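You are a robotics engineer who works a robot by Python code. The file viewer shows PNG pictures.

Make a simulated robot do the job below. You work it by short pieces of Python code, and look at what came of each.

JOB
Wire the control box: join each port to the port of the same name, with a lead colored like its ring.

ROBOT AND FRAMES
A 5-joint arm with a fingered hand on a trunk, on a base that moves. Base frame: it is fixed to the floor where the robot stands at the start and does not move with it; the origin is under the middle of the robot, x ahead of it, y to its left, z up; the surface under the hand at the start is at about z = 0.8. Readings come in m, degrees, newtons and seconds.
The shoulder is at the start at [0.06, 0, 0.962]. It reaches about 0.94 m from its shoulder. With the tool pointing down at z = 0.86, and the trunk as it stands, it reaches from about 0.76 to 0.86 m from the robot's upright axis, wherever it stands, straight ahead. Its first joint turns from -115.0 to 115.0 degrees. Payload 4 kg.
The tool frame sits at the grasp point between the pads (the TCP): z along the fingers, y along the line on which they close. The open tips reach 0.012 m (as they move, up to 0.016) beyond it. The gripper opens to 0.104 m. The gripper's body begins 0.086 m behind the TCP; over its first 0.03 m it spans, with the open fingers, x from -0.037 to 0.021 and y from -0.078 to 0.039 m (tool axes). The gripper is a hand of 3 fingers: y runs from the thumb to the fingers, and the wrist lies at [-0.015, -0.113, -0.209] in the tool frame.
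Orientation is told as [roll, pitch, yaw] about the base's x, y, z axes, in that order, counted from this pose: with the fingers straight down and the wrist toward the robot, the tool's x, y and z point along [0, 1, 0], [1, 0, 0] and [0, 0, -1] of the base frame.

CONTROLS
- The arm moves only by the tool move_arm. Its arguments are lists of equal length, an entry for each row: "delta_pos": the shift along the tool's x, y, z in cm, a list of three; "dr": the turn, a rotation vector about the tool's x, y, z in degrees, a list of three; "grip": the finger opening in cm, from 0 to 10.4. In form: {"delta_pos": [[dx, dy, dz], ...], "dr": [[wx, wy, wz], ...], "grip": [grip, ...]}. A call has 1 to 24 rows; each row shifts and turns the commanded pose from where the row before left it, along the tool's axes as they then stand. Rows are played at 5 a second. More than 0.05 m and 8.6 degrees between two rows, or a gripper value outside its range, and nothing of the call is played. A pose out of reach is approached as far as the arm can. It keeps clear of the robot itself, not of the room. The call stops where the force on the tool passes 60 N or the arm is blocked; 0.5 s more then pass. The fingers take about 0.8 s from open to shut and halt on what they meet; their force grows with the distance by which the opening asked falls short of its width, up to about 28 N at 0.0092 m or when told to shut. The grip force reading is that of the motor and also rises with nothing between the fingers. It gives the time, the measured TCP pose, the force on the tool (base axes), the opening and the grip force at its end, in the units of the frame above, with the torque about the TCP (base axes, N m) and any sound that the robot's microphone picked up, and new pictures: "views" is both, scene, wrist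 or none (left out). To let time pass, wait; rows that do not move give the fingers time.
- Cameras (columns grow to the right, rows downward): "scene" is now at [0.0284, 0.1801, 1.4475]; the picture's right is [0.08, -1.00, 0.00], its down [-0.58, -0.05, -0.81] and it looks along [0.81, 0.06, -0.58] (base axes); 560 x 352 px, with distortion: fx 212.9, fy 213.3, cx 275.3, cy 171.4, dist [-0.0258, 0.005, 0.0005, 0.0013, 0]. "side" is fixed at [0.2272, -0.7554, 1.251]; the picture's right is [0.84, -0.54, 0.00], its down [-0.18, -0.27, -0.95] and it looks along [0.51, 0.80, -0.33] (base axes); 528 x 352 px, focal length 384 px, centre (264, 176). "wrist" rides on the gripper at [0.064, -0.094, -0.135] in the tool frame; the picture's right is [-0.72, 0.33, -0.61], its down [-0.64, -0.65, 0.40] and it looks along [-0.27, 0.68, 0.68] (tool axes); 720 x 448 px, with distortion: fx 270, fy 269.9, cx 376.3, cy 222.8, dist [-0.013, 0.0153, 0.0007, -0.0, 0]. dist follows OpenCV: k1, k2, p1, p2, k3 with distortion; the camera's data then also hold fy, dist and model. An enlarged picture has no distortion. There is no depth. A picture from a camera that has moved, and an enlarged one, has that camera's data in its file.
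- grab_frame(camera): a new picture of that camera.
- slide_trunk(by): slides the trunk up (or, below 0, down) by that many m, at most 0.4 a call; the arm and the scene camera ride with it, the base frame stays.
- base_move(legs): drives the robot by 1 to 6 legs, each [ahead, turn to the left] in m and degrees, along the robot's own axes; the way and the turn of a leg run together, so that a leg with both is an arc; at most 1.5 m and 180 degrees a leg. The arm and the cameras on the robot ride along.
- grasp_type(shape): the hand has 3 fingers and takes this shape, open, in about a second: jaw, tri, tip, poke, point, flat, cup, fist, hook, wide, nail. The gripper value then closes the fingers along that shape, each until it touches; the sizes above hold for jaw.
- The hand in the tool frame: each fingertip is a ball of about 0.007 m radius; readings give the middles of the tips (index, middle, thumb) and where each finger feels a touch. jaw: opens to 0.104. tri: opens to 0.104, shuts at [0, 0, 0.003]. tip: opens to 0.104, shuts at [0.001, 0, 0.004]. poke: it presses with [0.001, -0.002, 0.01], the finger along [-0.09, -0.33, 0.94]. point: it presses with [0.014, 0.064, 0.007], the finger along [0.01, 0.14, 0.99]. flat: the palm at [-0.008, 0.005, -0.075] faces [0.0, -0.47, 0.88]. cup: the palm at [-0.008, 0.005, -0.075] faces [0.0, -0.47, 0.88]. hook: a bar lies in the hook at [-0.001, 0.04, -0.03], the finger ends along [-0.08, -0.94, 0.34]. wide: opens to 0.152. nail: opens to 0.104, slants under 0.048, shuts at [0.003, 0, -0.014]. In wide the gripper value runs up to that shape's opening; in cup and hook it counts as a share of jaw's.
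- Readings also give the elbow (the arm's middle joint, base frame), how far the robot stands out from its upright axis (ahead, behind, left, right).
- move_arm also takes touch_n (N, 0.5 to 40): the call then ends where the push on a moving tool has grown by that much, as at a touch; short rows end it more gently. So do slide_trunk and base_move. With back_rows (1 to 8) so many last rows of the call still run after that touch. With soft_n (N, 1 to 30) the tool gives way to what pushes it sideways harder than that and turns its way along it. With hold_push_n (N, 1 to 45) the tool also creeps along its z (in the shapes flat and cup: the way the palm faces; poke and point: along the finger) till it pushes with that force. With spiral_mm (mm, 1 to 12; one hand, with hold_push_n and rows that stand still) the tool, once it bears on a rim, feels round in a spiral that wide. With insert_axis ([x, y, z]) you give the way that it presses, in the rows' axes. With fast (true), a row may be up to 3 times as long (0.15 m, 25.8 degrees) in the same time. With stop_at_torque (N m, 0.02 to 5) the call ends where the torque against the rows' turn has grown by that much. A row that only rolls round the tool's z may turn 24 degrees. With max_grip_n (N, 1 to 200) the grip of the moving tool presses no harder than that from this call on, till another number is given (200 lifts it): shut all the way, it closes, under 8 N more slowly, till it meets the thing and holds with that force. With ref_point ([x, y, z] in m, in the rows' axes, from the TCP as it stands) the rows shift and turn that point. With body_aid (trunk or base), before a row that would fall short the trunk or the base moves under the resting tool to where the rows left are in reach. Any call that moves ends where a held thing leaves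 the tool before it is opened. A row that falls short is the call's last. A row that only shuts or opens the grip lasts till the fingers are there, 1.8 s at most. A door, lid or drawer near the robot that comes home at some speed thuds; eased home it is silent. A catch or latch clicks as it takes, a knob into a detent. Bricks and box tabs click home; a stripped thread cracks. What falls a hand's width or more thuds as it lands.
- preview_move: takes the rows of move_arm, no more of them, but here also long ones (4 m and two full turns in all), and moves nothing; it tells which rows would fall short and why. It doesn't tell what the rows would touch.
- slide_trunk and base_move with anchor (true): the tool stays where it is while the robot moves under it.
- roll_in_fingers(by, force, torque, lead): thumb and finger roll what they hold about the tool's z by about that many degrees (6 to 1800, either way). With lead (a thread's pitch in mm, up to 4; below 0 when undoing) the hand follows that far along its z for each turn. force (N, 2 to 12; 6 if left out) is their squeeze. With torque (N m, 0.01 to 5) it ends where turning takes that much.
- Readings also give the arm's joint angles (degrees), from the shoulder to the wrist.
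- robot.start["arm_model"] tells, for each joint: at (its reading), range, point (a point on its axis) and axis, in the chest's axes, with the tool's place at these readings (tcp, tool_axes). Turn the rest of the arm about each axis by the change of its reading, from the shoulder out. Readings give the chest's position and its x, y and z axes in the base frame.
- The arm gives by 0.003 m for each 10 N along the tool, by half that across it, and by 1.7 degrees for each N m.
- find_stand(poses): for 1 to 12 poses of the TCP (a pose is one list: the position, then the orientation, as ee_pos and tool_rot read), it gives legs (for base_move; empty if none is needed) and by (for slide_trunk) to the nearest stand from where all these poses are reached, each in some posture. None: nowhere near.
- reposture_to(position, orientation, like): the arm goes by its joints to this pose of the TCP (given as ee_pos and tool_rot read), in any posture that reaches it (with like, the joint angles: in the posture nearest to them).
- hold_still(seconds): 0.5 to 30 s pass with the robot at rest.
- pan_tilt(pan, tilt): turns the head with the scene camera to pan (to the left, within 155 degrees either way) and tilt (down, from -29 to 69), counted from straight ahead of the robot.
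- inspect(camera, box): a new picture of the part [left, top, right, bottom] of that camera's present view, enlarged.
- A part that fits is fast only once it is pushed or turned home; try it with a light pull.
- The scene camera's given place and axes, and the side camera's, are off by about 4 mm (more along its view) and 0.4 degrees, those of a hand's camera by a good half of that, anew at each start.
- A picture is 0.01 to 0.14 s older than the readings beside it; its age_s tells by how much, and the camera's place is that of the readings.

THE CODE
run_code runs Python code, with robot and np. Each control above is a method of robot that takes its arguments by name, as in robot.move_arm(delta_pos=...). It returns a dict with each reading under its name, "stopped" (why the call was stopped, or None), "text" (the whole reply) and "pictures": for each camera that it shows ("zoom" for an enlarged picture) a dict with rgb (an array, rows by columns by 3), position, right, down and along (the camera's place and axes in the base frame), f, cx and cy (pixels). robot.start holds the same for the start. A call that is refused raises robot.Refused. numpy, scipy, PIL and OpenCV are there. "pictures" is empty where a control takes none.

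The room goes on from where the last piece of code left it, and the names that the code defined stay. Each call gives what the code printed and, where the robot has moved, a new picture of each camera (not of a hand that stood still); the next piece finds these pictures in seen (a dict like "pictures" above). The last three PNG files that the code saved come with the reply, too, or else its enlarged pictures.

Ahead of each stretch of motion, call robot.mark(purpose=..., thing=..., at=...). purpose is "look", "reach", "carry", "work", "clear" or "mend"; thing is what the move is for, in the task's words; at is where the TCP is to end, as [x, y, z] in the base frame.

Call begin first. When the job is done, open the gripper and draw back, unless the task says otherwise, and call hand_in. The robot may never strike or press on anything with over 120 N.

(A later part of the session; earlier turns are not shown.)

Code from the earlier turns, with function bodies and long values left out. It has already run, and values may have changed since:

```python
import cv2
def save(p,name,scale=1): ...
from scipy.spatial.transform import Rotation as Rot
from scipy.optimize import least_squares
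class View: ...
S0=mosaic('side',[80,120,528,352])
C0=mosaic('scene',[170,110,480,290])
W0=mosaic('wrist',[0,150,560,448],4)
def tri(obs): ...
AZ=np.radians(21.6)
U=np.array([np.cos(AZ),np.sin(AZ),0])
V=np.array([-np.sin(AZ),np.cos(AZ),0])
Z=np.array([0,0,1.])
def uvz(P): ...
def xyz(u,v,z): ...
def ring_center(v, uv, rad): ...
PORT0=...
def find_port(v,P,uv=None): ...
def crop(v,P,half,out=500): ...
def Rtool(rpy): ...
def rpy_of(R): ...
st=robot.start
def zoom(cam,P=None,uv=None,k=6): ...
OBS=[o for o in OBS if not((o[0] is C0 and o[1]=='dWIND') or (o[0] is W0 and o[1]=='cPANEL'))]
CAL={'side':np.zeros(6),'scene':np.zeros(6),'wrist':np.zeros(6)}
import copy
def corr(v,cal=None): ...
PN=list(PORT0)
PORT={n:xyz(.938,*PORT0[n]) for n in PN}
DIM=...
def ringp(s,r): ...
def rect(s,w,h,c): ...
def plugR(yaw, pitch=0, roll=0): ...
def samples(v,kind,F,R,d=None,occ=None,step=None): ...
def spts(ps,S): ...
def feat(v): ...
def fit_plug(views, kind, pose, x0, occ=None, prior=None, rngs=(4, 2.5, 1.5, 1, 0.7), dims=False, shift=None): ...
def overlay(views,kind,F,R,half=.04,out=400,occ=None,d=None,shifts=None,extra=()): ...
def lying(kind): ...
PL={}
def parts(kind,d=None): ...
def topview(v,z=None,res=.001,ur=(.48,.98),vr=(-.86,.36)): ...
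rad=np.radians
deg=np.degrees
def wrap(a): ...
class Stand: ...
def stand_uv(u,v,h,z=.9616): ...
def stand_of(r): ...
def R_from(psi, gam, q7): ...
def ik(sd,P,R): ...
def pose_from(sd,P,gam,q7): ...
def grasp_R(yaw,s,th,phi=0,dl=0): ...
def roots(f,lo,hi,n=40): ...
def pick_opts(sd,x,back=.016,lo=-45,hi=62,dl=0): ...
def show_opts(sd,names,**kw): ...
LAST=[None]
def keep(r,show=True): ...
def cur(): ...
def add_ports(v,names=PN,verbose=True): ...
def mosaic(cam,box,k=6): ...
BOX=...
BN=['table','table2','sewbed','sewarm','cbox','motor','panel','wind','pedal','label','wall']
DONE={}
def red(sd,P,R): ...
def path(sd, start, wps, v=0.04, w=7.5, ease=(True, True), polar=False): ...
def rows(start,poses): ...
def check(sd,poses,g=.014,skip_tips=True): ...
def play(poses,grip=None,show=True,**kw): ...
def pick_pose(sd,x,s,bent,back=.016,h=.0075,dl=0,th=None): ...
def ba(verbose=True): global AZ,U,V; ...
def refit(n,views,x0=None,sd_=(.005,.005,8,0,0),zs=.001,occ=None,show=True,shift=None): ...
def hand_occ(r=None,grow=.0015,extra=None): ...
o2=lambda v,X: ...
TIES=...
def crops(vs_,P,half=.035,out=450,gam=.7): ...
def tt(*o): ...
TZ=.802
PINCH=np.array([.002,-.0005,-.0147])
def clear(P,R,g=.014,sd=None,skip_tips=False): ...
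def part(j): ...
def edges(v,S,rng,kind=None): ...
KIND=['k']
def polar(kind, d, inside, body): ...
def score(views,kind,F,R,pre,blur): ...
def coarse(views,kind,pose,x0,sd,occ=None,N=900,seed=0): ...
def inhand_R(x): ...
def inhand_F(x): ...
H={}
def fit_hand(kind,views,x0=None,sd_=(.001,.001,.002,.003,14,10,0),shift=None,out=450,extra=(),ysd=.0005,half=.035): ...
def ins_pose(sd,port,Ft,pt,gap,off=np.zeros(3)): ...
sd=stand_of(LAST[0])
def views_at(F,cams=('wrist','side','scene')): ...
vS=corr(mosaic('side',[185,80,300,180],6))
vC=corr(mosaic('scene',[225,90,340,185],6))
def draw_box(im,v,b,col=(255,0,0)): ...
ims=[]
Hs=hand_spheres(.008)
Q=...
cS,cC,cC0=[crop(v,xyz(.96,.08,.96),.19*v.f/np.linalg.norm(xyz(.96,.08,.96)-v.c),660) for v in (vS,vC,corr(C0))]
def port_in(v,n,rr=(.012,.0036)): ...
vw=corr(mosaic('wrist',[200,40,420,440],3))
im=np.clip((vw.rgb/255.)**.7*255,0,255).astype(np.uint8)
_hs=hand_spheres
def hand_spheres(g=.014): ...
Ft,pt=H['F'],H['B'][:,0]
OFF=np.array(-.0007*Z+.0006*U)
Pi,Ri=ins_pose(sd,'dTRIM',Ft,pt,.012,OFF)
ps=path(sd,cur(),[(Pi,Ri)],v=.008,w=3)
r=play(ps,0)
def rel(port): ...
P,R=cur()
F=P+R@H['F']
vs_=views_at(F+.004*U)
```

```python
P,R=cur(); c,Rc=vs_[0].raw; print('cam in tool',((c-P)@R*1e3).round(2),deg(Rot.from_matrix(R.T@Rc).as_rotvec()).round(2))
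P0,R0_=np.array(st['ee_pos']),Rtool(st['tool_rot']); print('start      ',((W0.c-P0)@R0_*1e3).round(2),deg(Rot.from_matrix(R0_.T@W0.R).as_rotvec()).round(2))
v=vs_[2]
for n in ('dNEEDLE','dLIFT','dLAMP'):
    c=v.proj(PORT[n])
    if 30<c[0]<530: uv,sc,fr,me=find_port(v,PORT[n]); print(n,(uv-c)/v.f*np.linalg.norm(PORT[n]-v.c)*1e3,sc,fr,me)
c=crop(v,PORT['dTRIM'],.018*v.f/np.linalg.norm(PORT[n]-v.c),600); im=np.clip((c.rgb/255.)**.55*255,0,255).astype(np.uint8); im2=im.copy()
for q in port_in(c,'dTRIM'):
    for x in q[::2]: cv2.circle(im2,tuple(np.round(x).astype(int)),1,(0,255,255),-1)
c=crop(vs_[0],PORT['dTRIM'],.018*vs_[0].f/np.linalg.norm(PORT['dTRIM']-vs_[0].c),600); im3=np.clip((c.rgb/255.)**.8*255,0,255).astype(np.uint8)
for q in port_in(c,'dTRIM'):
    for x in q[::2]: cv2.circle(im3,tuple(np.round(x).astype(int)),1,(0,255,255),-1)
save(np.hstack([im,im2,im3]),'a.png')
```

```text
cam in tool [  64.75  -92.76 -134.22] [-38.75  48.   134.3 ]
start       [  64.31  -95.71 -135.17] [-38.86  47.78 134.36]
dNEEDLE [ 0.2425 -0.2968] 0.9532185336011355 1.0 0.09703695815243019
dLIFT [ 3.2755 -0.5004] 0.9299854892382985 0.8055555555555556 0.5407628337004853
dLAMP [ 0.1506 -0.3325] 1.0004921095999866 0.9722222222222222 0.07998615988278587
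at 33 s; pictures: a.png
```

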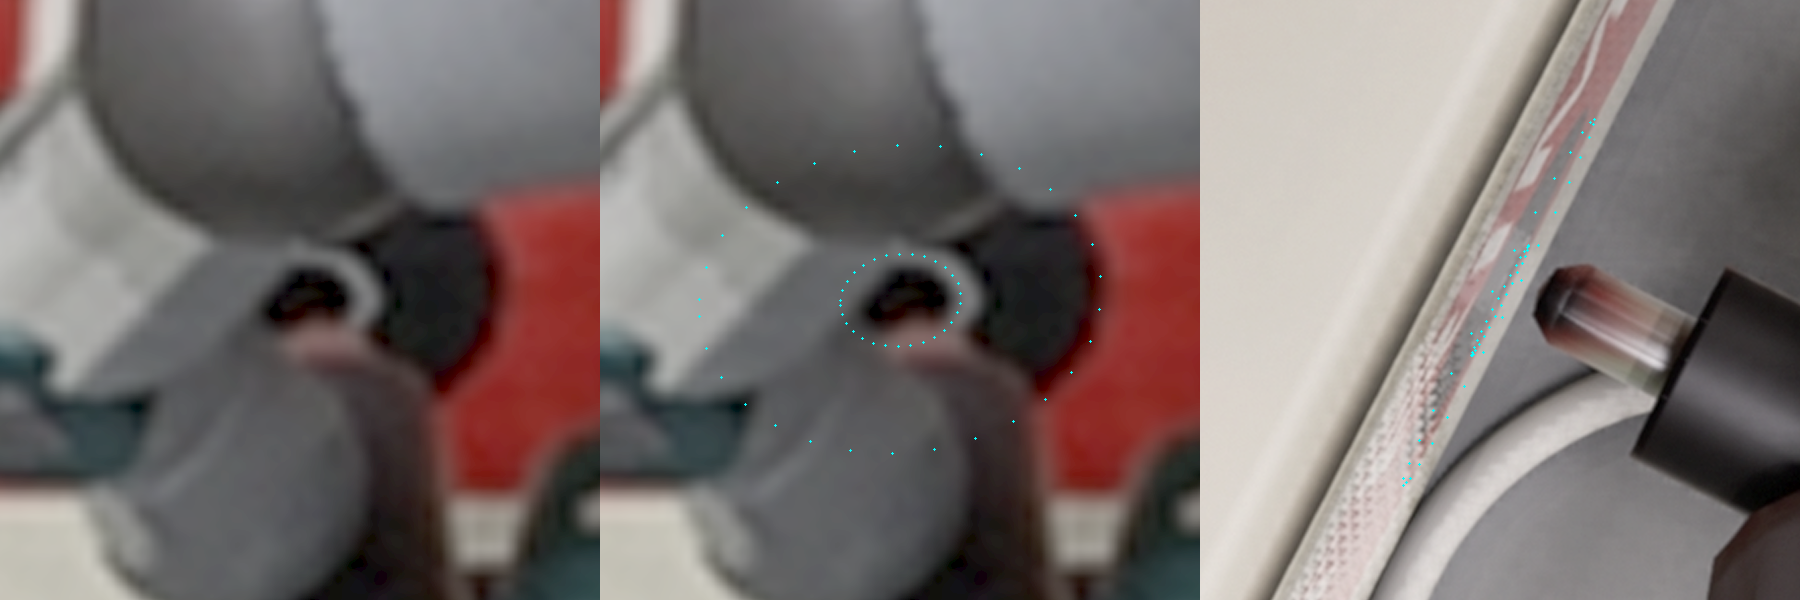

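```python
MOUNT_t=np.array([64.3,-94.2,-134.8])*1e-3; MOUNT_R=Rot.from_rotvec(rad([-38.8,47.89,134.33])).as_matrix(); MS=[]
def tool_of(v):
    c,Rc=getattr(v,'raw',(v.c,v.R)); R=Rc@MOUNT_R.T; return c-R@MOUNT_t,R
def keep(r,show=True):
    v=View(robot.grab_frame(camera='wrist')['pictures']['wrist'],'wrist'); r['P'],r['R']=tool_of(v)
    P,R=np.array(r['ee_pos']),Rtool(r['tool_rot']); MS.append(np.r_[(v.c-P)@R*1e3,deg(Rot.from_matrix(R.T@v.R).as_rotvec()),uvz(r['P']-P)*1e3])
    LAST[0]=r
    if show: print('t',r['time'],'stop:',(r['stopped'] or '')[:75],'| uvz',uvz(r['P']).round(4),'F',uvz(r['force']).round(1),'w',r['gripper_width'],'ff',r['finger_force'],'q',[round(r['joint angles'][i]) for i in(0,1,3,5,6)], {k:v for k,v in r.items() if k not in st and k not in('P','R') and not k.startswith(('joints allow','stopped in'))})
    return r
def cur(): return LAST[0]['P'].copy(),LAST[0]['R'].copy()
def hand_occ(r=None,grow=.0015,extra=None):
    r=r or LAST[0]; P,R=r['P'],r['R']; ft=np.array(r['fingertips']); g=ft[0,1]-ft[2,1]-.015
    Hs=hand_spheres(g); Hs[:20,1]+=(ft[0,1]+ft[2,1])/2+.0005; C=P+Hs[:,:3]@R.T; rr=Hs[:,3]+grow
    def occ(v,X):
        d=X-v.c; L=np.linalg.norm(d,axis=1); d=d/L[:,None]; t=np.clip((C-v.c)@d.T,0,L[None,:])
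        e=np.linalg.norm(v.c+t[...,None]*d[None]-C[:,None],axis=2); m=np.linalg.norm(C-v.c,axis=1)>rr+.012
        return (e[m]<rr[m,None]).any(0)
    occ.C=C; occ.r=rr; return occ
keep(LAST[0]); print(MS[-1])
P0,R0_=tool_of(W0); tips0=P0+np.array(st['fingertips'])@R0_.T
TIES=[(a,tips0[i],c,d) for (a,b,c,d),i in zip(TIES[:5],(0,1,2,0,1))]
import inspect as _i
NU=[.03,.0002]
def ba(verbose=True):
    global AZ,U,V
    groups={}
    for v,n,uv in OBS: groups.setdefault(id(v),(v,[],[])); groups[id(v)][1].append(n); groups[id(v)][2].append(uv)
    G=[]
    for v,ns,uv in groups.values():
        w=corr(v); P=np.array([PORT[n] for n in ns]); C=np.eye(2*len(ns))*.25**2
        if v.name!='side':
            J=[]
            for j in range(6):
                y=copy.copy(w); e=np.zeros(6); e[j]=rad(NU[0]) if j<3 else NU[1]
                y.R=w.R@Rot.from_rotvec(e[:3]).as_matrix(); y.c=w.c+w.R@e[3:]; J.append((y.proj(P)-w.proj(P)).ravel())
            J=np.array(J).T; C=C*2+J@J.T
        ev,E=np.linalg.eigh(C); G.append((v,[PN.index(n) for n in ns],np.array(uv),E@np.diag(ev**-.5)@E.T))
    up=np.array([PORT0[n][1]>.9 for n in PN])
    def unpack(x):
        cal={c:x[6*i:6*i+6] for i,c in enumerate(('side','scene','wrist'))}
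        az,u0,z0,z1=x[18:22]; u=np.array([np.cos(az),np.sin(az),0]); v=np.array([-np.sin(az),np.cos(az),0])
        return cal,u0*u+x[22:,None]*v+np.where(up,z1,z0)[:,None]*Z
    def res(x):
        cal,P=unpack(x); r=[Wh@(corr(v,cal).proj(P[ix])-uv).ravel() for v,ix,uv,Wh in G]
        for v,Q,uv,sg in TIES:
            w=corr(v,cal); r.append((w.proj(Q)-uv)/w.f*np.linalg.norm(Q-w.c)/sg)
        for c,s in (('side',1),('scene',1),('wrist',.55)): r+=[cal[c][:3]/rad(.4*s),cal[c][3:]/(np.array([.004,.004,.007])*s)]
        return np.concatenate(r)
    x0=np.r_[CAL['side'],CAL['scene'],CAL['wrist'],AZ,PORT['dLAMP']@U,PORT['dLAMP'][2],PORT['cLIFT'][2],[PORT[n]@V for n in PN]]
    s=least_squares(res,x0,loss='soft_l1',f_scale=1.5,x_scale=1e-3)
    cal,P=unpack(s.x); CAL.update({c:cal[c].copy() for c in cal}); PORT.update(dict(zip(PN,P)))
    AZ=s.x[18]; U=np.array([np.cos(AZ),np.sin(AZ),0]); V=np.array([-np.sin(AZ),np.cos(AZ),0])
    sd=np.sqrt(np.diag(np.linalg.inv(s.jac.T@s.jac)))
    if verbose:
        print(' '.join('%s %s %s'%(c,deg(cal[c][:3]).round(2),(cal[c][3:]*1e3).round(1)) for c in cal))
        print('az %.2f'%deg(AZ),'u0,z0,z1',s.x[19:22],'v(cTRIM) %.4f'%s.x[26],'sd',(sd[19:23]*1e3).round(1),'rms %.2f max %.1f'%(np.sqrt(np.mean(s.fun[:2*len(OBS)]**2)),np.abs(s.fun[:2*len(OBS)]).max()))
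    if verbose>1:
        for v,ix,uv,Wh in G: w=corr(v); e=(w.proj(P[ix])-uv)/w.f*np.linalg.norm(P[ix]-w.c,axis=1)[:,None]*1e3; print(v.name,len(ix),e.mean(0).round(2),e.std(0).round(2))
        print(s.fun[2*len(OBS):2*len(OBS)+2*len(TIES)].round(1))
    return s
NU[:]=[.005,.00005]; s=ba(2)
vs_=[corr(v) for v in vs_]; im=fit_hand('k',vs_,out=550,extra=[PORT['dTRIM']],sd_=(.0005,.0005,.001,.001,4,4,0)); rel('dTRIM'); save(im[:2,:2],'a.png')
```

```text
t 32.4 stop:  | uvz [0.9127 0.05   0.8321] F [ 0.   0.5 -0.9] w 0.0066 ff 12.0 q [-30, 56, 52, 58, 111] {'touch': [[0.004, 0.006, -0.0141], None, [0.0029, -0.008, -0.0155]]}
[  64.749   -92.7643 -134.2203  -38.751    48.003   134.3211    0.7319   -1.0474   -1.293 ]
side [-0.23 -0.2  -0.01] [-2.9  0.2 -2.5] scene [ 0.28 -0.06 -0.25] [1.1 3.3 2.1] wrist [ 0.23  0.18 -0.21] [0.1 3.7 0. ]
az 21.90 u0,z0,z1 [0.9346 0.8462 0.9111] v(cTRIM) -0.1337 sd [0.7 0.6 0.6 0.8] rms 1.20 max 4.5
side 18 [0. 0.] [0.01 0.03]
scene 7 [-0.03 -0.08] [0.08 0.19]
wrist 9 [-0.29 -0.66] [0.47 0.09]
scene 6 [ 0.95 -0.2 ] [0.23 0.36]
wrist 10 [0.28 0.67] [0.22 0.33]
scene 10 [-0.07  0.05] [0.08 0.16]
wrist 5 [-0.78 -0.03] [0.14 0.03]
scene 18 [-0.1   0.01] [0.09 0.15]
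wrist 4 [0.47 0.08] [0.25 0.16]
[-0.6 -0.2 -0.4 -1.4 -0.6 -0.1 -0.4 -1.5 -0.  -1.6]
in hand: off [-0.   0.6 -1.9] back 13.4 th 22.1 dl -0.3 roll 0.0 [('wrist', 106, 0.78), ('side', 20, 0.85), ('scene', 46, 0.65)] shifts [-0.3 -1.9  1.8 -1. ]
tip-port uvz mm [-0.3  0.6 -4.2] face gap 9.8 yaw 0.7 pitch -2.3
at 33 s; pictures: none, as the robot has not moved
```

```python
NU[:]=[.05,.0004]; s=ba()
def fit_plug(views,kind,pose,x0,occ=None,prior=None,rngs=(4,2.5,1.5,1,.7),dims=False,shift=None,voff=None):
    KIND[0]=kind; n=len(x0); nd=len(DIM[kind]) if dims else 0; ns=2*len(views) if shift is not None else 0
    x=np.r_[x0,DIM[kind] if dims else [],np.zeros(ns)]; vo=voff or (lambda x,v:0)
    for rg in rngs:
        F,R=pose(x[:n]); d=x[n:n+nd] if dims else None; data=[]
        for iv,v in enumerate(views):
            S,mm=samples(v,kind,F+vo(x,v),R,d,occ)
            if len(S)<5: continue
            if ns: S[:,4:6]+=x[n+nd+2*iv:n+nd+2*iv+2]*mm*1e3
            t,w=edges(v,S,max(rg*mm,1.5)); data.append((iv,v,S,S[:,4:6]+t[:,None]*S[:,6:8],w,mm))
        def res(x):
            F,R=pose(x[:n]); ps=parts(kind,x[n:n+nd] if dims else None); r=[]
            for iv,v,S,q,w,mm in data:
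                pr=v.proj(F+vo(x,v)+spts(ps,S)@R.T)
                if ns: pr=pr+x[n+nd+2*iv:n+nd+2*iv+2]*mm*1e3
                e=((pr-q)*S[:,6:8]).sum(1)/mm/max(.15,.45/mm,rg*.2)
                r.append(w*np.sign(e)*np.sqrt(np.log1p(e*e))*.6)
            if prior is not None: r.append(np.atleast_1d(prior(x[:n])))
            if ns: r.append(x[n+nd:]/np.repeat(shift,2))
            return np.concatenate(r)
        s=least_squares(res,x,x_scale='jac',max_nfev=25); x=s.x
    FIT['cov']=np.linalg.pinv(s.jac.T@s.jac)
    q=[(v.name,len(S),round(float(np.mean((np.abs(((S[:,4:6]-qq)*S[:,6:8]).sum(1))/mm<.5)&(w>.3))),2)) for iv,v,S,qq,w,mm in data]
    return x,q
FIT={}
def align(v,verbose=False):
    # shift a fixed camera's picture so that the free ports seen in it fall where they are known to be
    if v.name!='scene': return v
    ds=[]
    for n in PN:
        c=v.proj(PORT[n]); m=v.f*.016/np.linalg.norm(PORT[n]-v.c)
        if n in DONE or not(m<c[0]<v.rgb.shape[1]-m and m<c[1]<v.rgb.shape[0]-m): continue
        try: uv,sc,fr,me=find_port(v,PORT[n])
        except Exception: continue
        if .93<sc<1.05 and fr>.88 and me<.2 and np.linalg.norm(uv-c)<m/4: ds.append(uv-c)
    if ds: ALN[0]=np.median(ds,0)/v.f
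    if verbose: print('align',len(ds),(ALN[0]*900).round(2))
    w=copy.copy(v); w.cx+=ALN[0][0]*v.f; w.cy+=ALN[0][1]*v.f; return w
ALN=[np.zeros(2)]
def views_at(F,cams=('wrist','side','scene')):
    return [align(corr(zoom(c,F,k=5 if c=='wrist' else 6))) for c in cams]
YOFF=[0.]
def fit_hand(kind,views,x0=None,sd_=(.0005,.0005,.002,.003,14,12,0),out=450,extra=(),half=.035,esd=.0007):
    r=LAST[0]; P,R=cur(); ft=np.array(r['fingertips']); mid=(ft[0]+ft[2])/2+[0,.0005+YOFF[0],0]; oc=hand_occ(grow=.0005)
    x0=np.array(H['x'] if x0 is None else x0,float); x0[:3]=mid if x0[2]==0 else x0[:3]
    pose=lambda x:(P+R@inhand_F(x),R@inhand_R(x))
    def prior(x):
        B=inhand_R(x); d=(x[:3]-mid)@B
        return np.r_[d[0]/1e-4,d[1]/.0008,d[2]/.003,x[6]/(8 if kind=='b' else .01),x[5]/25,x[7:10]/esd]
    x0=coarse(views[:1],kind,pose,x0,sd_,occ=oc,N=1200)
    x0,_=fit_plug(views[:1],kind,pose,np.r_[x0,0,0,0],occ=oc,prior=prior,rngs=(1.5,1,.6))
    sh=[1e-6 if v.name=='wrist' else .0002 for v in views]; vo=lambda x,v: 0 if v.name=='wrist' else x[7:10]
    x,q=fit_plug(views,kind,pose,x0,occ=oc,prior=prior,rngs=(2,1.5,1,.7,.5),shift=sh,voff=vo)
    H['x']=x[:7]; H['F']=inhand_F(x); H['B']=inhand_R(x); H['kind']=kind; H['e']=x[7:10]; F,B=pose(x)
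    print('in hand: off',((x[:3]-mid)@H['B']*1e3).round(1)[1:],'back %.1f th %.1f dl %.1f roll %.1f'%(x[3]*1e3,*x[4:7]),q,'e',(uvz(H['e'])*1e3).round(1))
    return np.hstack([overlay([v],kind,F+vo(x,v),B,out=out,occ=oc,extra=extra,half=half) for v in views])
def rel(port,show=True):
    P,R=cur(); F=P+R@H['F']+H['e']; p=R@H['B'][:,0]; T=F+p*DIM[H['kind']][3]; q=uvz(p); l=uvz(R@H['B'][:,1])
    if show: print('tip-port uvz mm',(uvz(T-PORT[port])*1e3).round(1),'face gap %.1f'%(-(F-PORT[port])@U*1e3),'yaw %.1f pitch %.1f'%(deg(np.arctan2(q[1],q[0])),deg(np.arcsin(q[2]))),'roll %.1f'%deg(np.arcsin(l[2])) if H['kind']=='b' else '')
    return -(F-PORT[port])@U
P,R=cur(); vs_=views_at(P+R@H['F']+.004*U); print(ALN)
save(fit_hand('k',vs_,out=450,extra=[PORT['dTRIM']],half=.03),'a.png'); rel('dTRIM')
```

```text
side [-0.14 -0.15 -0.04] [-3.8  1.5 -3.8] scene [ 0.18 -0.02 -0.22] [0.5 0.8 0.6] wrist [ 0.11  0.35 -0.14] [-0.9  2.  -0.2]
az 21.82 u0,z0,z1 [0.9349 0.847  0.912 ] v(cTRIM) -0.1329 sd [1.1 0.9 0.8 1.7] rms 0.37 max 1.4
[array([ 0.0003, -0.0002])]
in hand: off [1.6 0.9] back 14.3 th 22.4 dl 0.4 roll -0.0 [('wrist', 124, 0.72), ('side', 13, 0.85), ('scene', 47, 0.68)] e [-1.3 -0.3  0.1]
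tip-port uvz mm [-0.9 -0.6 -2.5] face gap 10.4 yaw 0.5 pitch -3.0
at 33 s; pictures: a.png
```

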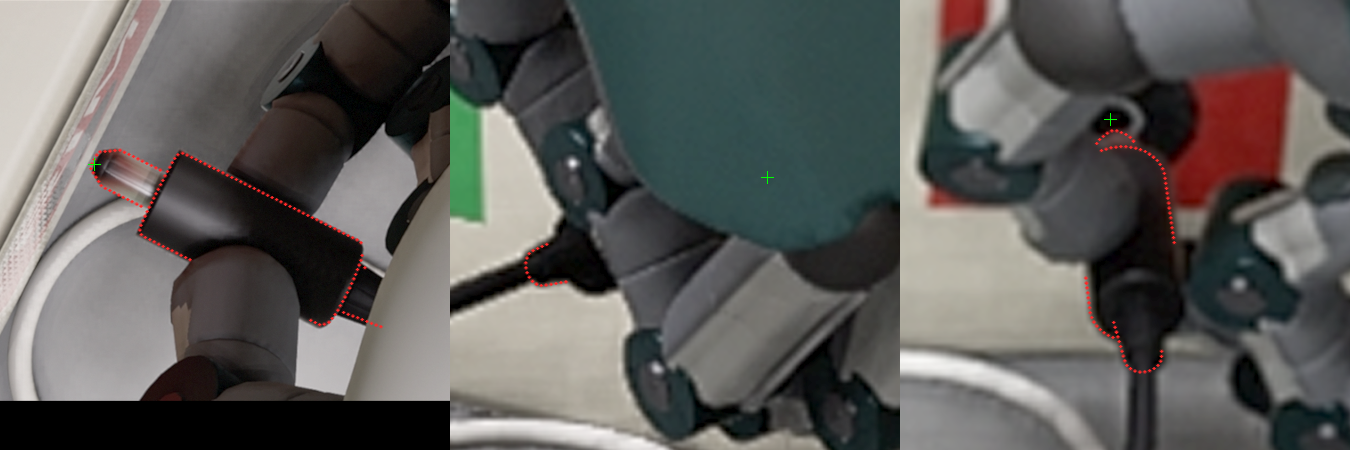

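```python
KIND_OF={'LAMP':'k','TRIM':'k','LIFT':'k','WIND':'k','NEEDLE':'w','KNEE':'w','PEDAL':'w','MOTOR':'b','PANEL':'b'}
def samp(im,q): q=np.asarray(q,np.float32); return cv2.remap(im,q[...,0].reshape(-1,q.shape[-2]),q[...,1].reshape(-1,q.shape[-2]),cv2.INTER_LINEAR,borderMode=cv2.BORDER_REPLICATE).reshape(q.shape[:-1]+(3,))
Sc=corr(S0); _a2=np.linspace(0,2*np.pi,48,endpoint=False); CIRC=np.cos(_a2)[:,None],np.sin(_a2)[:,None]
LCOL={n:(lambda o,i:(o-i))(*[np.median(samp(feat(Sc),Sc.proj(PORT[n]+r_*(CIRC[0]*V+CIRC[1]*Z))),0) for r_ in(.0135,.009)]) for n in PN}
def ring_shift(v,n,rng=.004,occ=None):
    rr={'k':.01195,'w':.01155,'b':.0121}[KIND_OF[n[1:]]]; X=PORT[n]+rr*(CIRC[0]*V+CIRC[1]*Z); q=v.proj(X); mm=v.f/np.linalg.norm(PORT[n]-v.c)*1e-3
    t=np.roll(q,-1,0)-np.roll(q,1,0); N=np.c_[t[:,1],-t[:,0]]; N/=np.linalg.norm(N,axis=1)[:,None]; N*=np.sign(((q-q.mean(0))*N).sum(1))[:,None]
    ok=(q[:,0]>5)&(q[:,1]>5)&(q[:,0]<v.rgb.shape[1]-5)&(q[:,1]<v.rgb.shape[0]-5)
    if occ is not None: ok&=~occ(v,X)
    if ok.sum()<30: return None
    q,N=q[ok],N[ok]; d=LCOL[n]-LCOL[n].mean()*.8; d/=np.linalg.norm(d); c=np.zeros(2)
    for R_,st_,h in ((rng*1e3*mm,.3*mm,.45*mm),(.5*mm,.05*mm,max(.25*mm,.9))):
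        g=np.arange(-R_,R_+1e-6,st_); S=np.stack(np.meshgrid(g,g),-1).reshape(-1,2)+c
        e=(samp(feat(v),S[:,None]+q+N*h)-samp(feat(v),S[:,None]+q-N*h))@d; sc=np.sqrt(np.maximum(e,0)).mean(1); j=np.argmax(sc); c=S[j]
    return c,c/mm,float((e[j]>.3*np.percentile(e[j],75)).mean()),float(np.median(e[j]))
for v,ns in ((vw,('dLIFT','dTRIM','dNEEDLE')),(vs_[0],('dTRIM',))):
    v=corr(v)
    for n in ns:
        o=ring_shift(v,n); print(n,v.proj(PORT[n])+o[0],o[1:])
        if o[2]>.7: OBS.append((v,n,v.proj(PORT[n])+o[0]))
s=ba(2)
vs_=[align(corr(zoom(c,P+R@H['F'],k=5 if c=='wrist' else 6))) for c in ('wrist','side','scene')]
save(fit_hand('k',vs_,out=450,extra=[PORT['dTRIM']],half=.03),'a.png'); rel('dTRIM')
```

```text
dLIFT [498.8862 239.124 ] (array([-2.95, -0.8 ]), 1.0, 18.598358154296875)
dTRIM [343.4807 590.2275] (array([-2.95, -0.2 ]), 0.9791666666666666, 10.469734191894531)
dNEEDLE [184.5428 949.7753] (array([-3.6,  0.6]), 0.9791666666666666, 22.497804641723633)
dTRIM [290.8918 179.21  ] (array([-2.55, -0.65]), 0.8333333333333334, 9.927078247070312)
side [-0.09 -0.15 -0.14] [-2.2  2.8 -5.2] scene [ 0.2  -0.03 -0.29] [0.8 0.2 1.7] wrist [ 0.14  0.32 -0.22] [-0.1  1.6  1.3]
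az 21.95 u0,z0,z1 [0.9369 0.8465 0.9116] v(cTRIM) -0.1354 sd [0.4 0.7 0.6 1.3] rms 0.40 max 1.3
side 18 [0. 0.] [0.02 0.03]
scene 7 [-0.49 -0.28] [0.09 0.12]
wrist 9 [-0.04 -0.91] [0.36 0.27]
scene 6 [ 1.18 -0.78] [0.14 0.36]
wrist 10 [1.02 0.61] [0.46 0.13]
scene 10 [-0.27  0.23] [0.17 0.09]
wrist 5 [-1.08 -0.02] [0.25 0.09]
scene 18 [-0.32  0.22] [0.15 0.09]
wrist 4 [0.38 0.16] [0.14 0.04]
wrist 3 [ 0.27 -0.28] [0.02 0.1 ]
wrist 1 [0.02 0.21] [0. 0.]
[-0.7  0.4 -0.6 -0.9 -0.6  0.  -0.7  0.2 -0.2  0.2]
in hand: off [0.9 1.5] back 14.0 th 21.4 dl -0.2 roll -0.0 [('wrist', 121, 0.74), ('side', 12, 0.92), ('scene', 50, 0.7)] e [0.1 0.4 0.1]
tip-port uvz mm [-1.8 -0.8 -1.4] face gap 11.3 yaw 0.2 pitch -1.8
at 33 s; pictures: a.png
```

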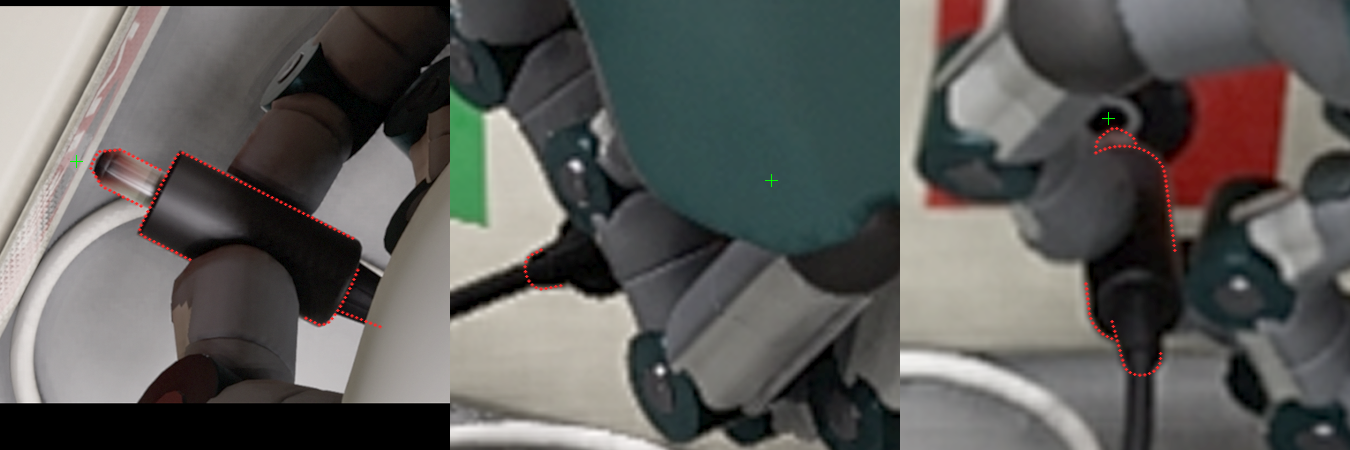

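```python
robot.mark(purpose='work',thing='push the black plug into the machine TRIM port',at=(PORT['dTRIM']-.01*U).round(3).tolist())
sd=stand_of(LAST[0])
def at_gap(port,g): return ins_pose(sd,port,H['F'],H['B'][:,0],g,-H['e'])
ps=[at_gap('dTRIM',g*1e-3) for g in (11.3,11,10,8.5,7,5.5,4,2.5,1,-.5,-2,-3.5)]
r=play(ps,0,touch_n=5); print(r['fingertips']); rel('dTRIM')
P,R=cur(); vs_=views_at(P+R@H['F'])
save(fit_hand('k',vs_,out=450,extra=[PORT['dTRIM']],half=.03,sd_=(.0005,.0005,.002,.003,6,6,0)),'a.png'); rel('dTRIM')
```

```text
t 35.1 stop: stopped in row 9: the force on the tool changed by as much as was asked; th | uvz [0.9183 0.0501 0.8341] F [-2.4 -0.6  0.7] w 0.0066 ff 11.7 q [-30, 56, 52, 56, 111] {'touch': [[0.0047, 0.0051, -0.0137], None, [0.0034, -0.0074, -0.0142]]}
[[0.0045, 0.0093, -0.0124], [-0.009, -0.0013, -0.0594], [0.0029, -0.0132, -0.0156]]
tip-port uvz mm [3.4 0.5 1.1] face gap 6.1 yaw -0.0 pitch -0.3 
in hand: off [0.4 0.8] back 13.7 th 20.9 dl -1.8 roll -0.0 [('wrist', 109, 0.64), ('side', 13, 0.85), ('scene', 51, 0.57)] e [ 0.2 -0.2 -0.4]
tip-port uvz mm [3.1 0.3 0.3] face gap 6.4 yaw 0.8 pitch 1.1
at 35 s; pictures: scene, wrist, side, a.png
```

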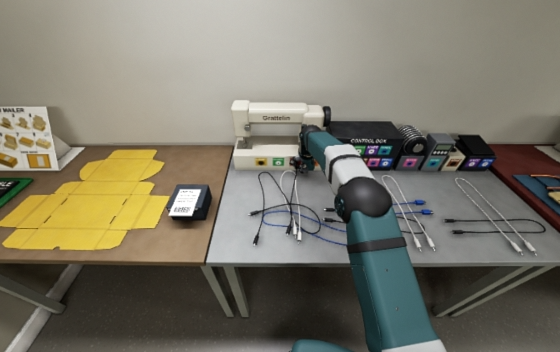

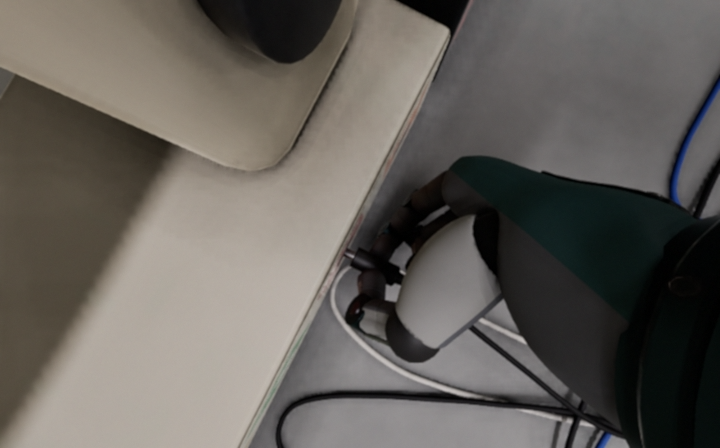

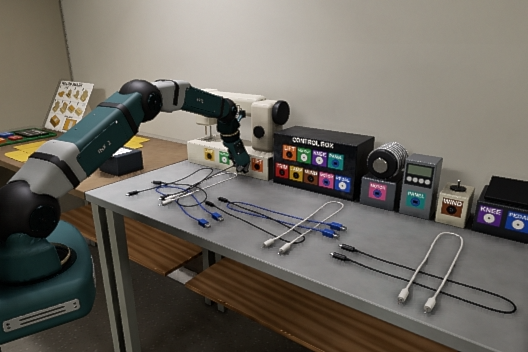

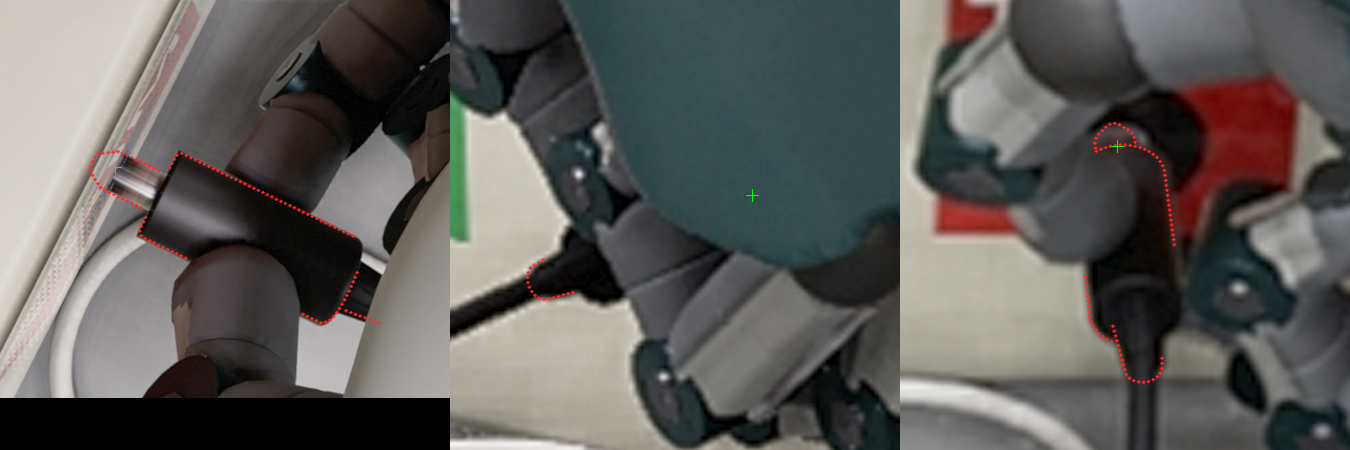

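```python
P,R=cur()
ps=[(P+d*1e-3*U,R) for d in np.arange(1.5,12.1,1.5)]
r=play(ps,0,touch_n=12); print(r['fingertips']); rel('dTRIM')
P,R=cur(); vs_=views_at(P+R@H['F'])
save(fit_hand('k',vs_,out=450,extra=[PORT['dTRIM']],half=.03,sd_=(.0005,.0005,.002,.003,6,6,0)),'a.png'); rel('dTRIM')
```

```text
t 37.2 stop:  | uvz [0.9296 0.0483 0.8338] F [-9.  -0.5  0. ] w 0.0066 ff 11.9 q [-29, 59, 46, 59, 111] {'touch': [[0.0035, 0.0054, -0.0129], None, [0.0026, -0.0081, -0.0135]], 'heard': 'snap'}
  err mm [-0.7 -1.8 -0.3] deg [-0.04 -0.14 -0.11]
[[0.0044, 0.0092, -0.0137], [-0.009, -0.0013, -0.0594], [0.0029, -0.0132, -0.0156]]
tip-port uvz mm [14.4 -1.5  0.1] face gap -4.9 yaw 0.7 pitch 1.2 
in hand: off [ 0.5 -0.9] back 7.3 th 35.7 dl 9.7 roll 0.0 [('wrist', 79, 0.48), ('side', 27, 0.07), ('scene', 32, 0.16)] e [-0.2 -0.1 -0. ]
tip-port uvz mm [ 6.5 -0.4 -5.9] face gap 2.6 yaw 1.8 pitch -17.5
at 37 s; pictures: scene, wrist, side, a.png
```

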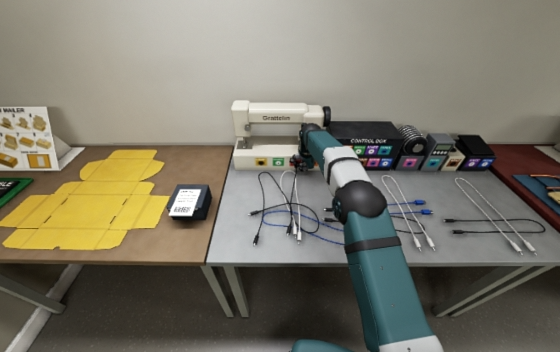

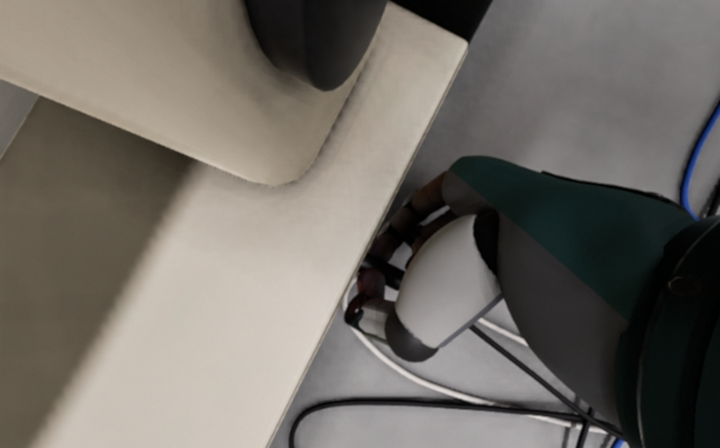

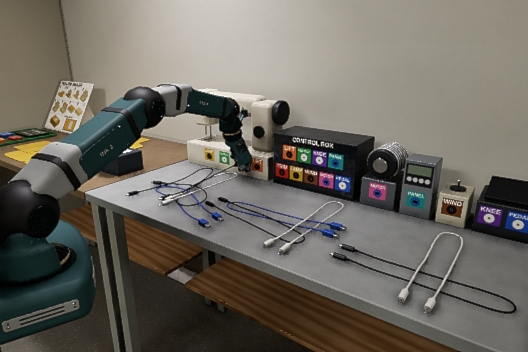

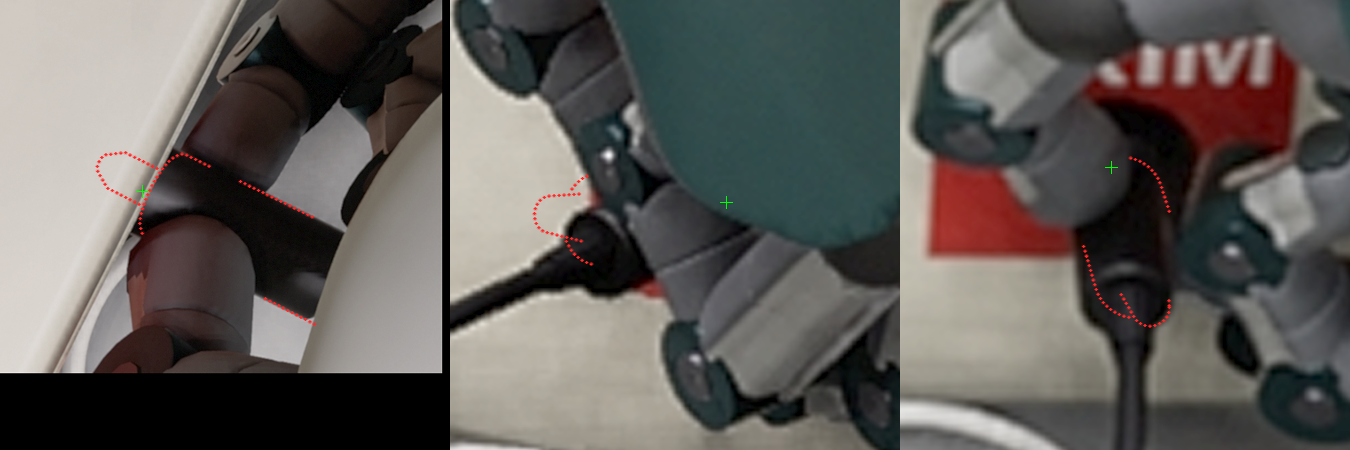

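```python
robot.mark(purpose='work',thing='light pull on the plug in the machine TRIM port',at=(cur()[0]-.005*U).round(3).tolist())
P,R=cur()
r=play([(P-d*1e-3*U,R) for d in (1,2,3,4,5,6)],0,max_grip_n=3); print(r['fingertips'])
P,R=cur(); vs_=views_at(PORT['dTRIM']-.01*U)
def seated(port,vs_,out=400,half=.03,occ=True):
    oc=hand_occ(grow=.0005) if occ else None
    return np.hstack([overlay([v],KIND_OF[port[1:]],PORT[port],plugR(0),out=out,occ=oc,half=half) for v in vs_])
save(seated('dTRIM',vs_),'a.png')
```

```text
t 38.7 stop:  | uvz [0.9272 0.0486 0.835 ] F [ 3.5  0.2 -0.1] w 0.0072 ff 3.7 q [-30, 58, 48, 58, 111] {'touch': [[0.0027, 0.0052, -0.0126], None, [0.0048, -0.0081, -0.0125]]}
  err mm [3.6 0.3 1.1] deg [-0.    0.08  0.22]
[[0.0032, 0.0102, -0.0133], [-0.0089, -0.003, -0.0537], [0.0039, -0.0144, -0.0148]]
at 39 s; pictures: scene, wrist, side, a.png
```

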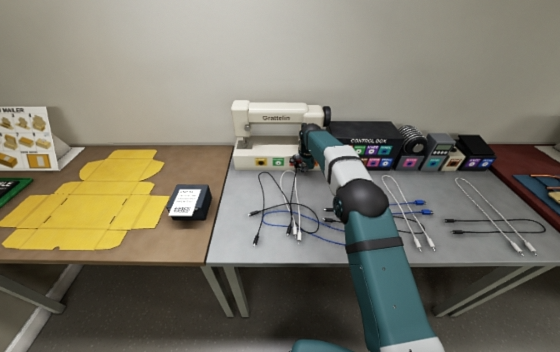

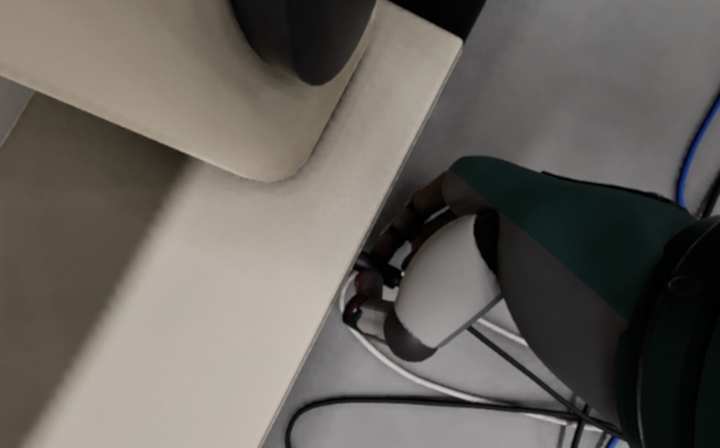

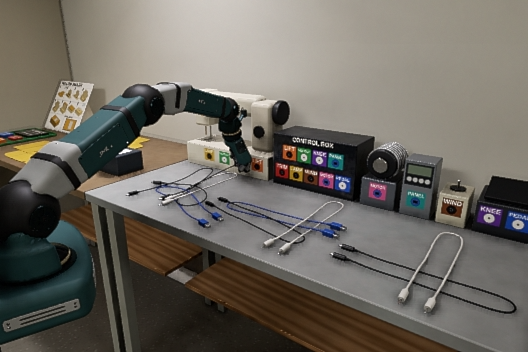

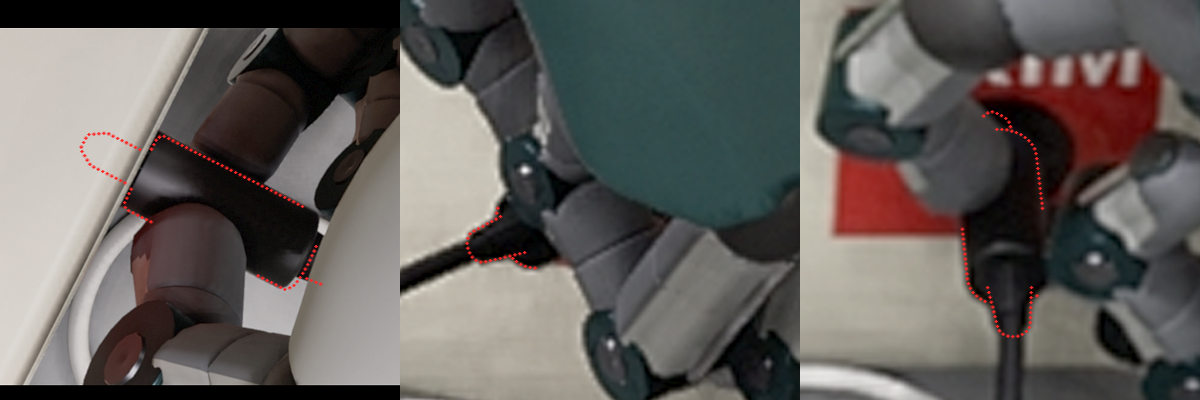

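```python
DONE['dTRIM']='k2a'
def box_of(cam,pts,pad=4):
    p=robot.grab_frame(camera=cam)['pictures'][cam]
    q=(np.asarray(pts)-p['position'])@np.array([p['right'],p['down'],p['along']]).T
    uv=cv2.projectPoints(q,np.zeros(3),np.zeros(3),np.array([[p['f'],0,p['cx']],[0,p.get('fy',p['f']),p['cy']],[0,0,1]]),np.array(p.get('dist',np.zeros(5)),float))[0][:,0]
    return [uv[:,0].min()-pad,uv[:,1].min()-pad,uv[:,0].max()+pad,uv[:,1].max()+pad]
def survey(ur=(.5,.95),vr=(-.85,.34),cams=('scene','side'),res=.0008,k=6):
    pts=[xyz(u,v,z) for u in ur for v in vr for z in (.8,.82)]
    vs=[corr(mosaic(c,box_of(c,pts),k)) for c in cams]
    return vs,[topview(v,TZ+.005,res,ur,vr) for v in vs]
SV,ims=survey((.5,.95),(-.2,.34),res=.0006); save(np.hstack(ims),'a.png')
```

```text
at 39 s; pictures: a.png
```

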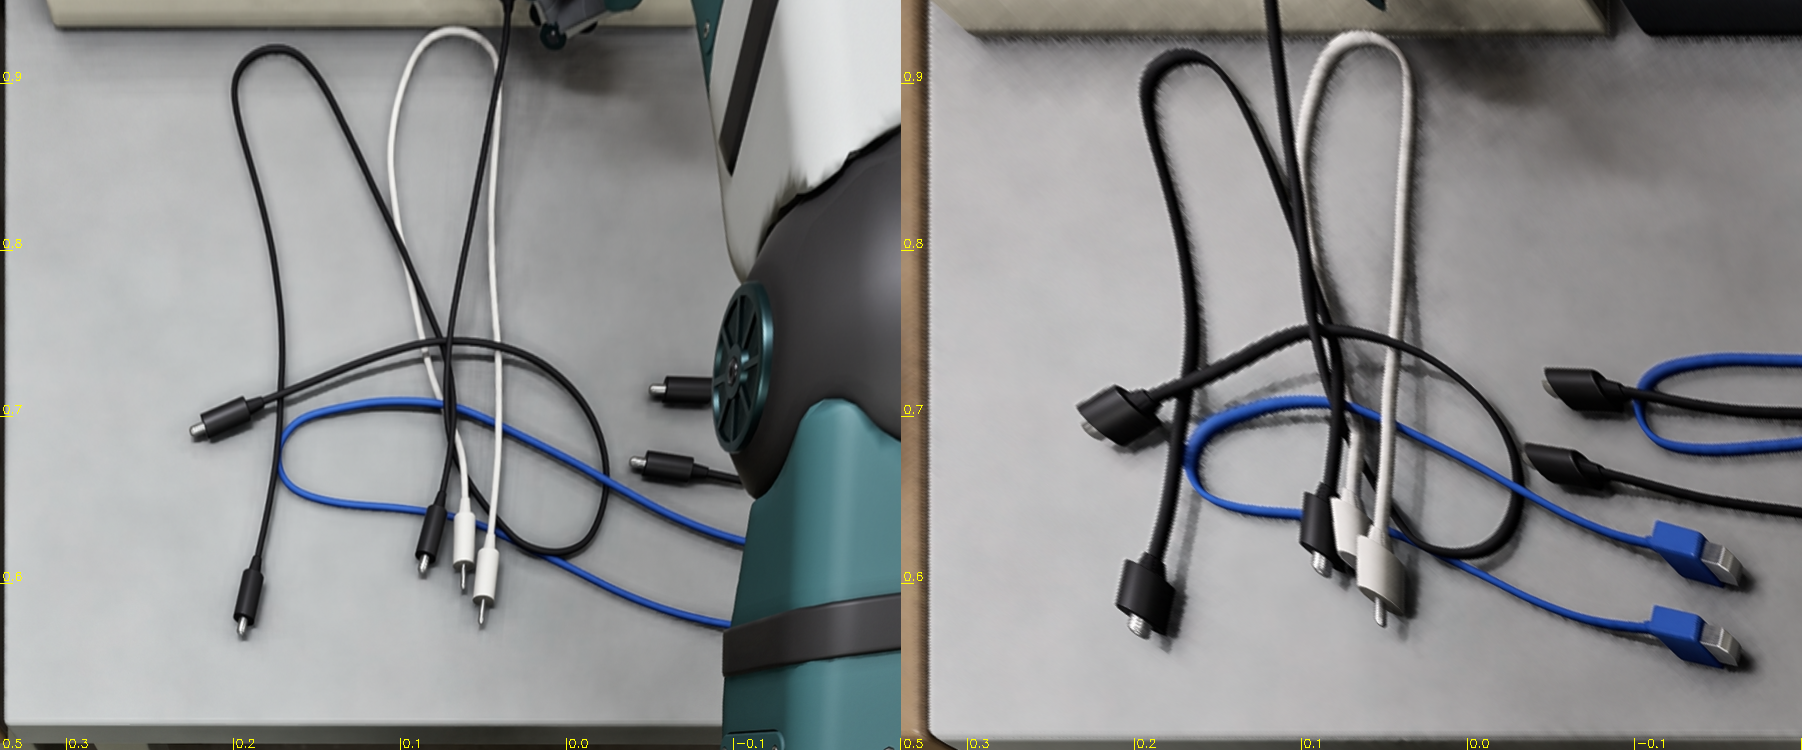

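```python
TZ=.802; TF=.8003   # table as the pictures put a lying plug on it; table as the fingers feel it
def refit(n,views,x0=None,sd_=(.005,.005,8,0,0),zs=.001,occ=None,shift=None,out=300,N=900):
    kind=n[0]; x0=(PL[n] if x0 is None else np.array(x0,float)).copy(); old=x0.copy()
    x0=coarse(views,kind,lying(kind),x0,sd_,occ=occ,N=N)
    x,q=fit_plug(views,kind,lying(kind),x0,prior=lambda x:[(x[3]-TZ)/zs,x[4]/4],rngs=(1.5,1,.7),occ=occ,shift=shift)
    print(n,x[:5].round(4),q,'moved',((x[:2]-old[:2])*1e3).round(1)); PL[n]=x[:5]
    return overlay(views,kind,*lying(kind)(x),out=out,half=.035,occ=occ,shifts=x[5:] if shift is not None else None)
im=refit('k2b',SV,[.692,.218,113,TZ,-3],sd_=(.004,.005,8,.001,3),zs=.002)
def pick_pose(sd,x,s,bent,th,back=.017,phi=0):
    # theta is given; the hand is yawed against the plug (dl) as far as five joints need
    G=xyz(x[0],x[1],TF+.0085)-back*plugR(x[2])[:,0]
    f=lambda dl:(lambda R:(G-R@PINCH,R))(grasp_R(x[2],s,th,phi,dl))
    o=[dl for dl in roots(lambda d:ik(sd,*f(d))['off'],-89,89) if ik(sd,*f(dl_:=d0(dl)))['gam']*bent>0] if False else [dl for dl in roots(lambda d:ik(sd,*f(d))['off'],-89,89) if ik(sd,*f(dl))['gam']*bent>0]
    return (*f(o[0]),o[0]) if o else None
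def options(sd,n,ths=(15,22,30)):
    for s in (1,-1):
        for b in (1,-1):
            o=[(th,pick_pose(sd,PL[n],s,b,th)) for th in ths]
            if any(p is not None and abs(p[2])<35 for th,p in o): print(n,'s%+d bent%+d'%(s,b),' '.join('[th%d dl%.0f mg%.0f r%.2f]'%(th,p[2],ik(sd,*p[:2])['mg'],ik(sd,*p[:2])['r']) for th,p in o if p is not None))
sd=stand_of(LAST[0]); options(sd,'k2b')
def blend(sd,A,B,t,P): a,b=red(sd,*A),red(sd,*B); return (P,pose_from(sd,P,*(a*(1-t)+b*t)[3:]))
def travel(sd,Pg,Rg,from_port=True,hz=.885,above=.009,v=.04):
    P,R=cur(); w=[]
    if from_port: w=[(P-.018*R[:,2]-.004*U,R),(P-.04*R[:,2]-.03*U+.005*Z,R)]
    A=w[-1] if w else (P,R); top=(Pg+.045*Z,Rg); m=(A[0]+top[0])/2; m[2]=max(m[2],hz)
    return path(sd,(P,R),w+[blend(sd,A,top,.5,m),top,(Pg+above*Z,Rg)],v=v)
Pg,Rg,dl=pick_pose(sd,PL['k2b'],1,1,22); ps=travel(sd,Pg,Rg); check(sd,ps,.024); save(im,'a.png')
```

```text
k2b [  0.6934   0.218  110.5962   0.8018  -3.2199] [('scene', 128, 0.77), ('side', 130, 0.84)] moved [ 1.4 -0. ]
k2b s+1 bent+1 [th15 dl-14 mg36 r0.46] [th22 dl-22 mg34 r0.44] [th30 dl-29 mg30 r0.43]
k2b s-1 bent-1 [th15 dl27 mg-12 r0.70] [th22 dl34 mg-14 r0.71] [th30 dl41 mg-27 r0.72]
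rows 18 min margin 34 min r 0.44 clear (0.0076, 'dTRIM', 'middle3') at row 0 end q [-48.  28. 113.  -3.  34.]
at 39 s; pictures: a.png
```

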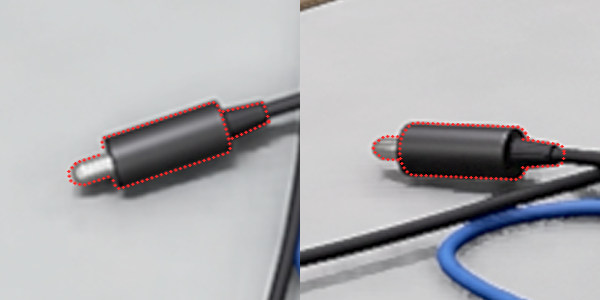

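```python
def nominal(th,s=1,back=.017,dl=0):
    x=np.r_[PINCH+[.001,0,0],back,th if s>0 else 180-th,dl,0]; return inhand_F(x),inhand_R(x)[:,0]
def ins_opts(sd,ports,th=20,s=1):
    for n in ports:
        o=ins_pose(sd,n,*nominal(th,s),0)
        if o is None: print(n,'none'); continue
        i=ik(sd,*o); print(' ',n,'s%+d mg%.0f D%.3f q%s roll%.0f'%(s,i['mg'],i['D'],i['q'].round().astype(int).tolist(),deg(np.arcsin(-o[1][2,1]))),clear(*o,.008,sd,True))
for a in ((.24,-.175,-48,.9616),(.24,-.175,-48,1.05),(.245,-.19,-50,1.07)):
    s2=stand_uv(*a); print(a,uvz(s2.S))
    for n in ('k2b','k3a','k3b'): options(s2,n)
    ins_opts(s2,['cTRIM','cLAMP','dLAMP'])
save(np.zeros((2,2,3),np.uint8),'a.png')
```

```text
(0.24, -0.175, -48, 0.9616) [ 0.2801 -0.2196  0.9616]
k2b s+1 bent+1 [th15 dl3 mg21 r0.47] [th22 dl-5 mg22 r0.45] [th30 dl-12 mg22 r0.44]
k3a s+1 bent+1 [th15 dl9 mg4 r0.29] [th22 dl1 mg2 r0.28] [th30 dl-6 mg-1 r0.26]
k3b s+1 bent+1 [th15 dl-1 mg11 r0.33] [th22 dl-9 mg9 r0.32] [th30 dl-16 mg6 r0.30]
  cTRIM s+1 mg56 D0.567 q[-54, 38, 84, 43, 108] roll40 (0.0096, 'cbox', 'index4')
  cLAMP s+1 mg55 D0.564 q[-49, 37, 84, 42, 103] roll39 (0.0096, 'cbox', 'index4')
  dLAMP s+1 mg32 D0.663 q[-80, 58, 49, 55, 136] roll49 (0.0096, 'sewbed', 'index4')
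(0.24, -0.175, -48, 1.05) [ 0.2801 -0.2196  1.05  ]
k2b s+1 bent+1 [th15 dl3 mg21 r0.47] [th22 dl-5 mg22 r0.45] [th30 dl-12 mg22 r0.44]
k3a s+1 bent+1 [th15 dl9 mg5 r0.29] [th22 dl1 mg3 r0.28] [th30 dl-6 mg1 r0.26]
k3b s+1 bent+1 [th15 dl-1 mg12 r0.33] [th22 dl-9 mg10 r0.32] [th30 dl-16 mg8 r0.30]
  cTRIM s+1 mg58 D0.559 q[-54, 46, 86, 33, 108] roll40 (0.0096, 'cbox', 'index4')
  cLAMP s+1 mg60 D0.556 q[-49, 45, 87, 32, 103] roll39 (0.0096, 'cbox', 'index4')
  dLAMP s+1 mg32 D0.658 q[-80, 64, 51, 46, 136] roll49 (0.0096, 'sewbed', 'index4')
(0.245, -0.19, -50, 1.07) [ 0.2836 -0.236   1.07  ]
k2b s+1 bent+1 [th15 dl4 mg18 r0.47] [th22 dl-3 mg18 r0.46] [th30 dl-11 mg18 r0.45]
k3a s+1 bent+1 [th15 dl12 mg6 r0.29] [th22 dl4 mg4 r0.28] [th30 dl-4 mg3 r0.26]
k3b s+1 bent+1 [th15 dl1 mg13 r0.33] [th22 dl-7 mg11 r0.32] [th30 dl-14 mg9 r0.30]
  cTRIM s+1 mg55 D0.558 q[-57, 47, 86, 30, 110] roll41 (0.0096, 'cbox', 'index4')
  cLAMP s+1 mg60 D0.554 q[-52, 47, 87, 30, 105] roll39 (0.0096, 'cbox', 'index4')
  dLAMP s+1 mg29 D0.663 q[-83, 67, 49, 45, 137] roll50 (0.0096, 'sewbed', 'index4')
at 39 s; pictures: none, as the robot has not moved
```

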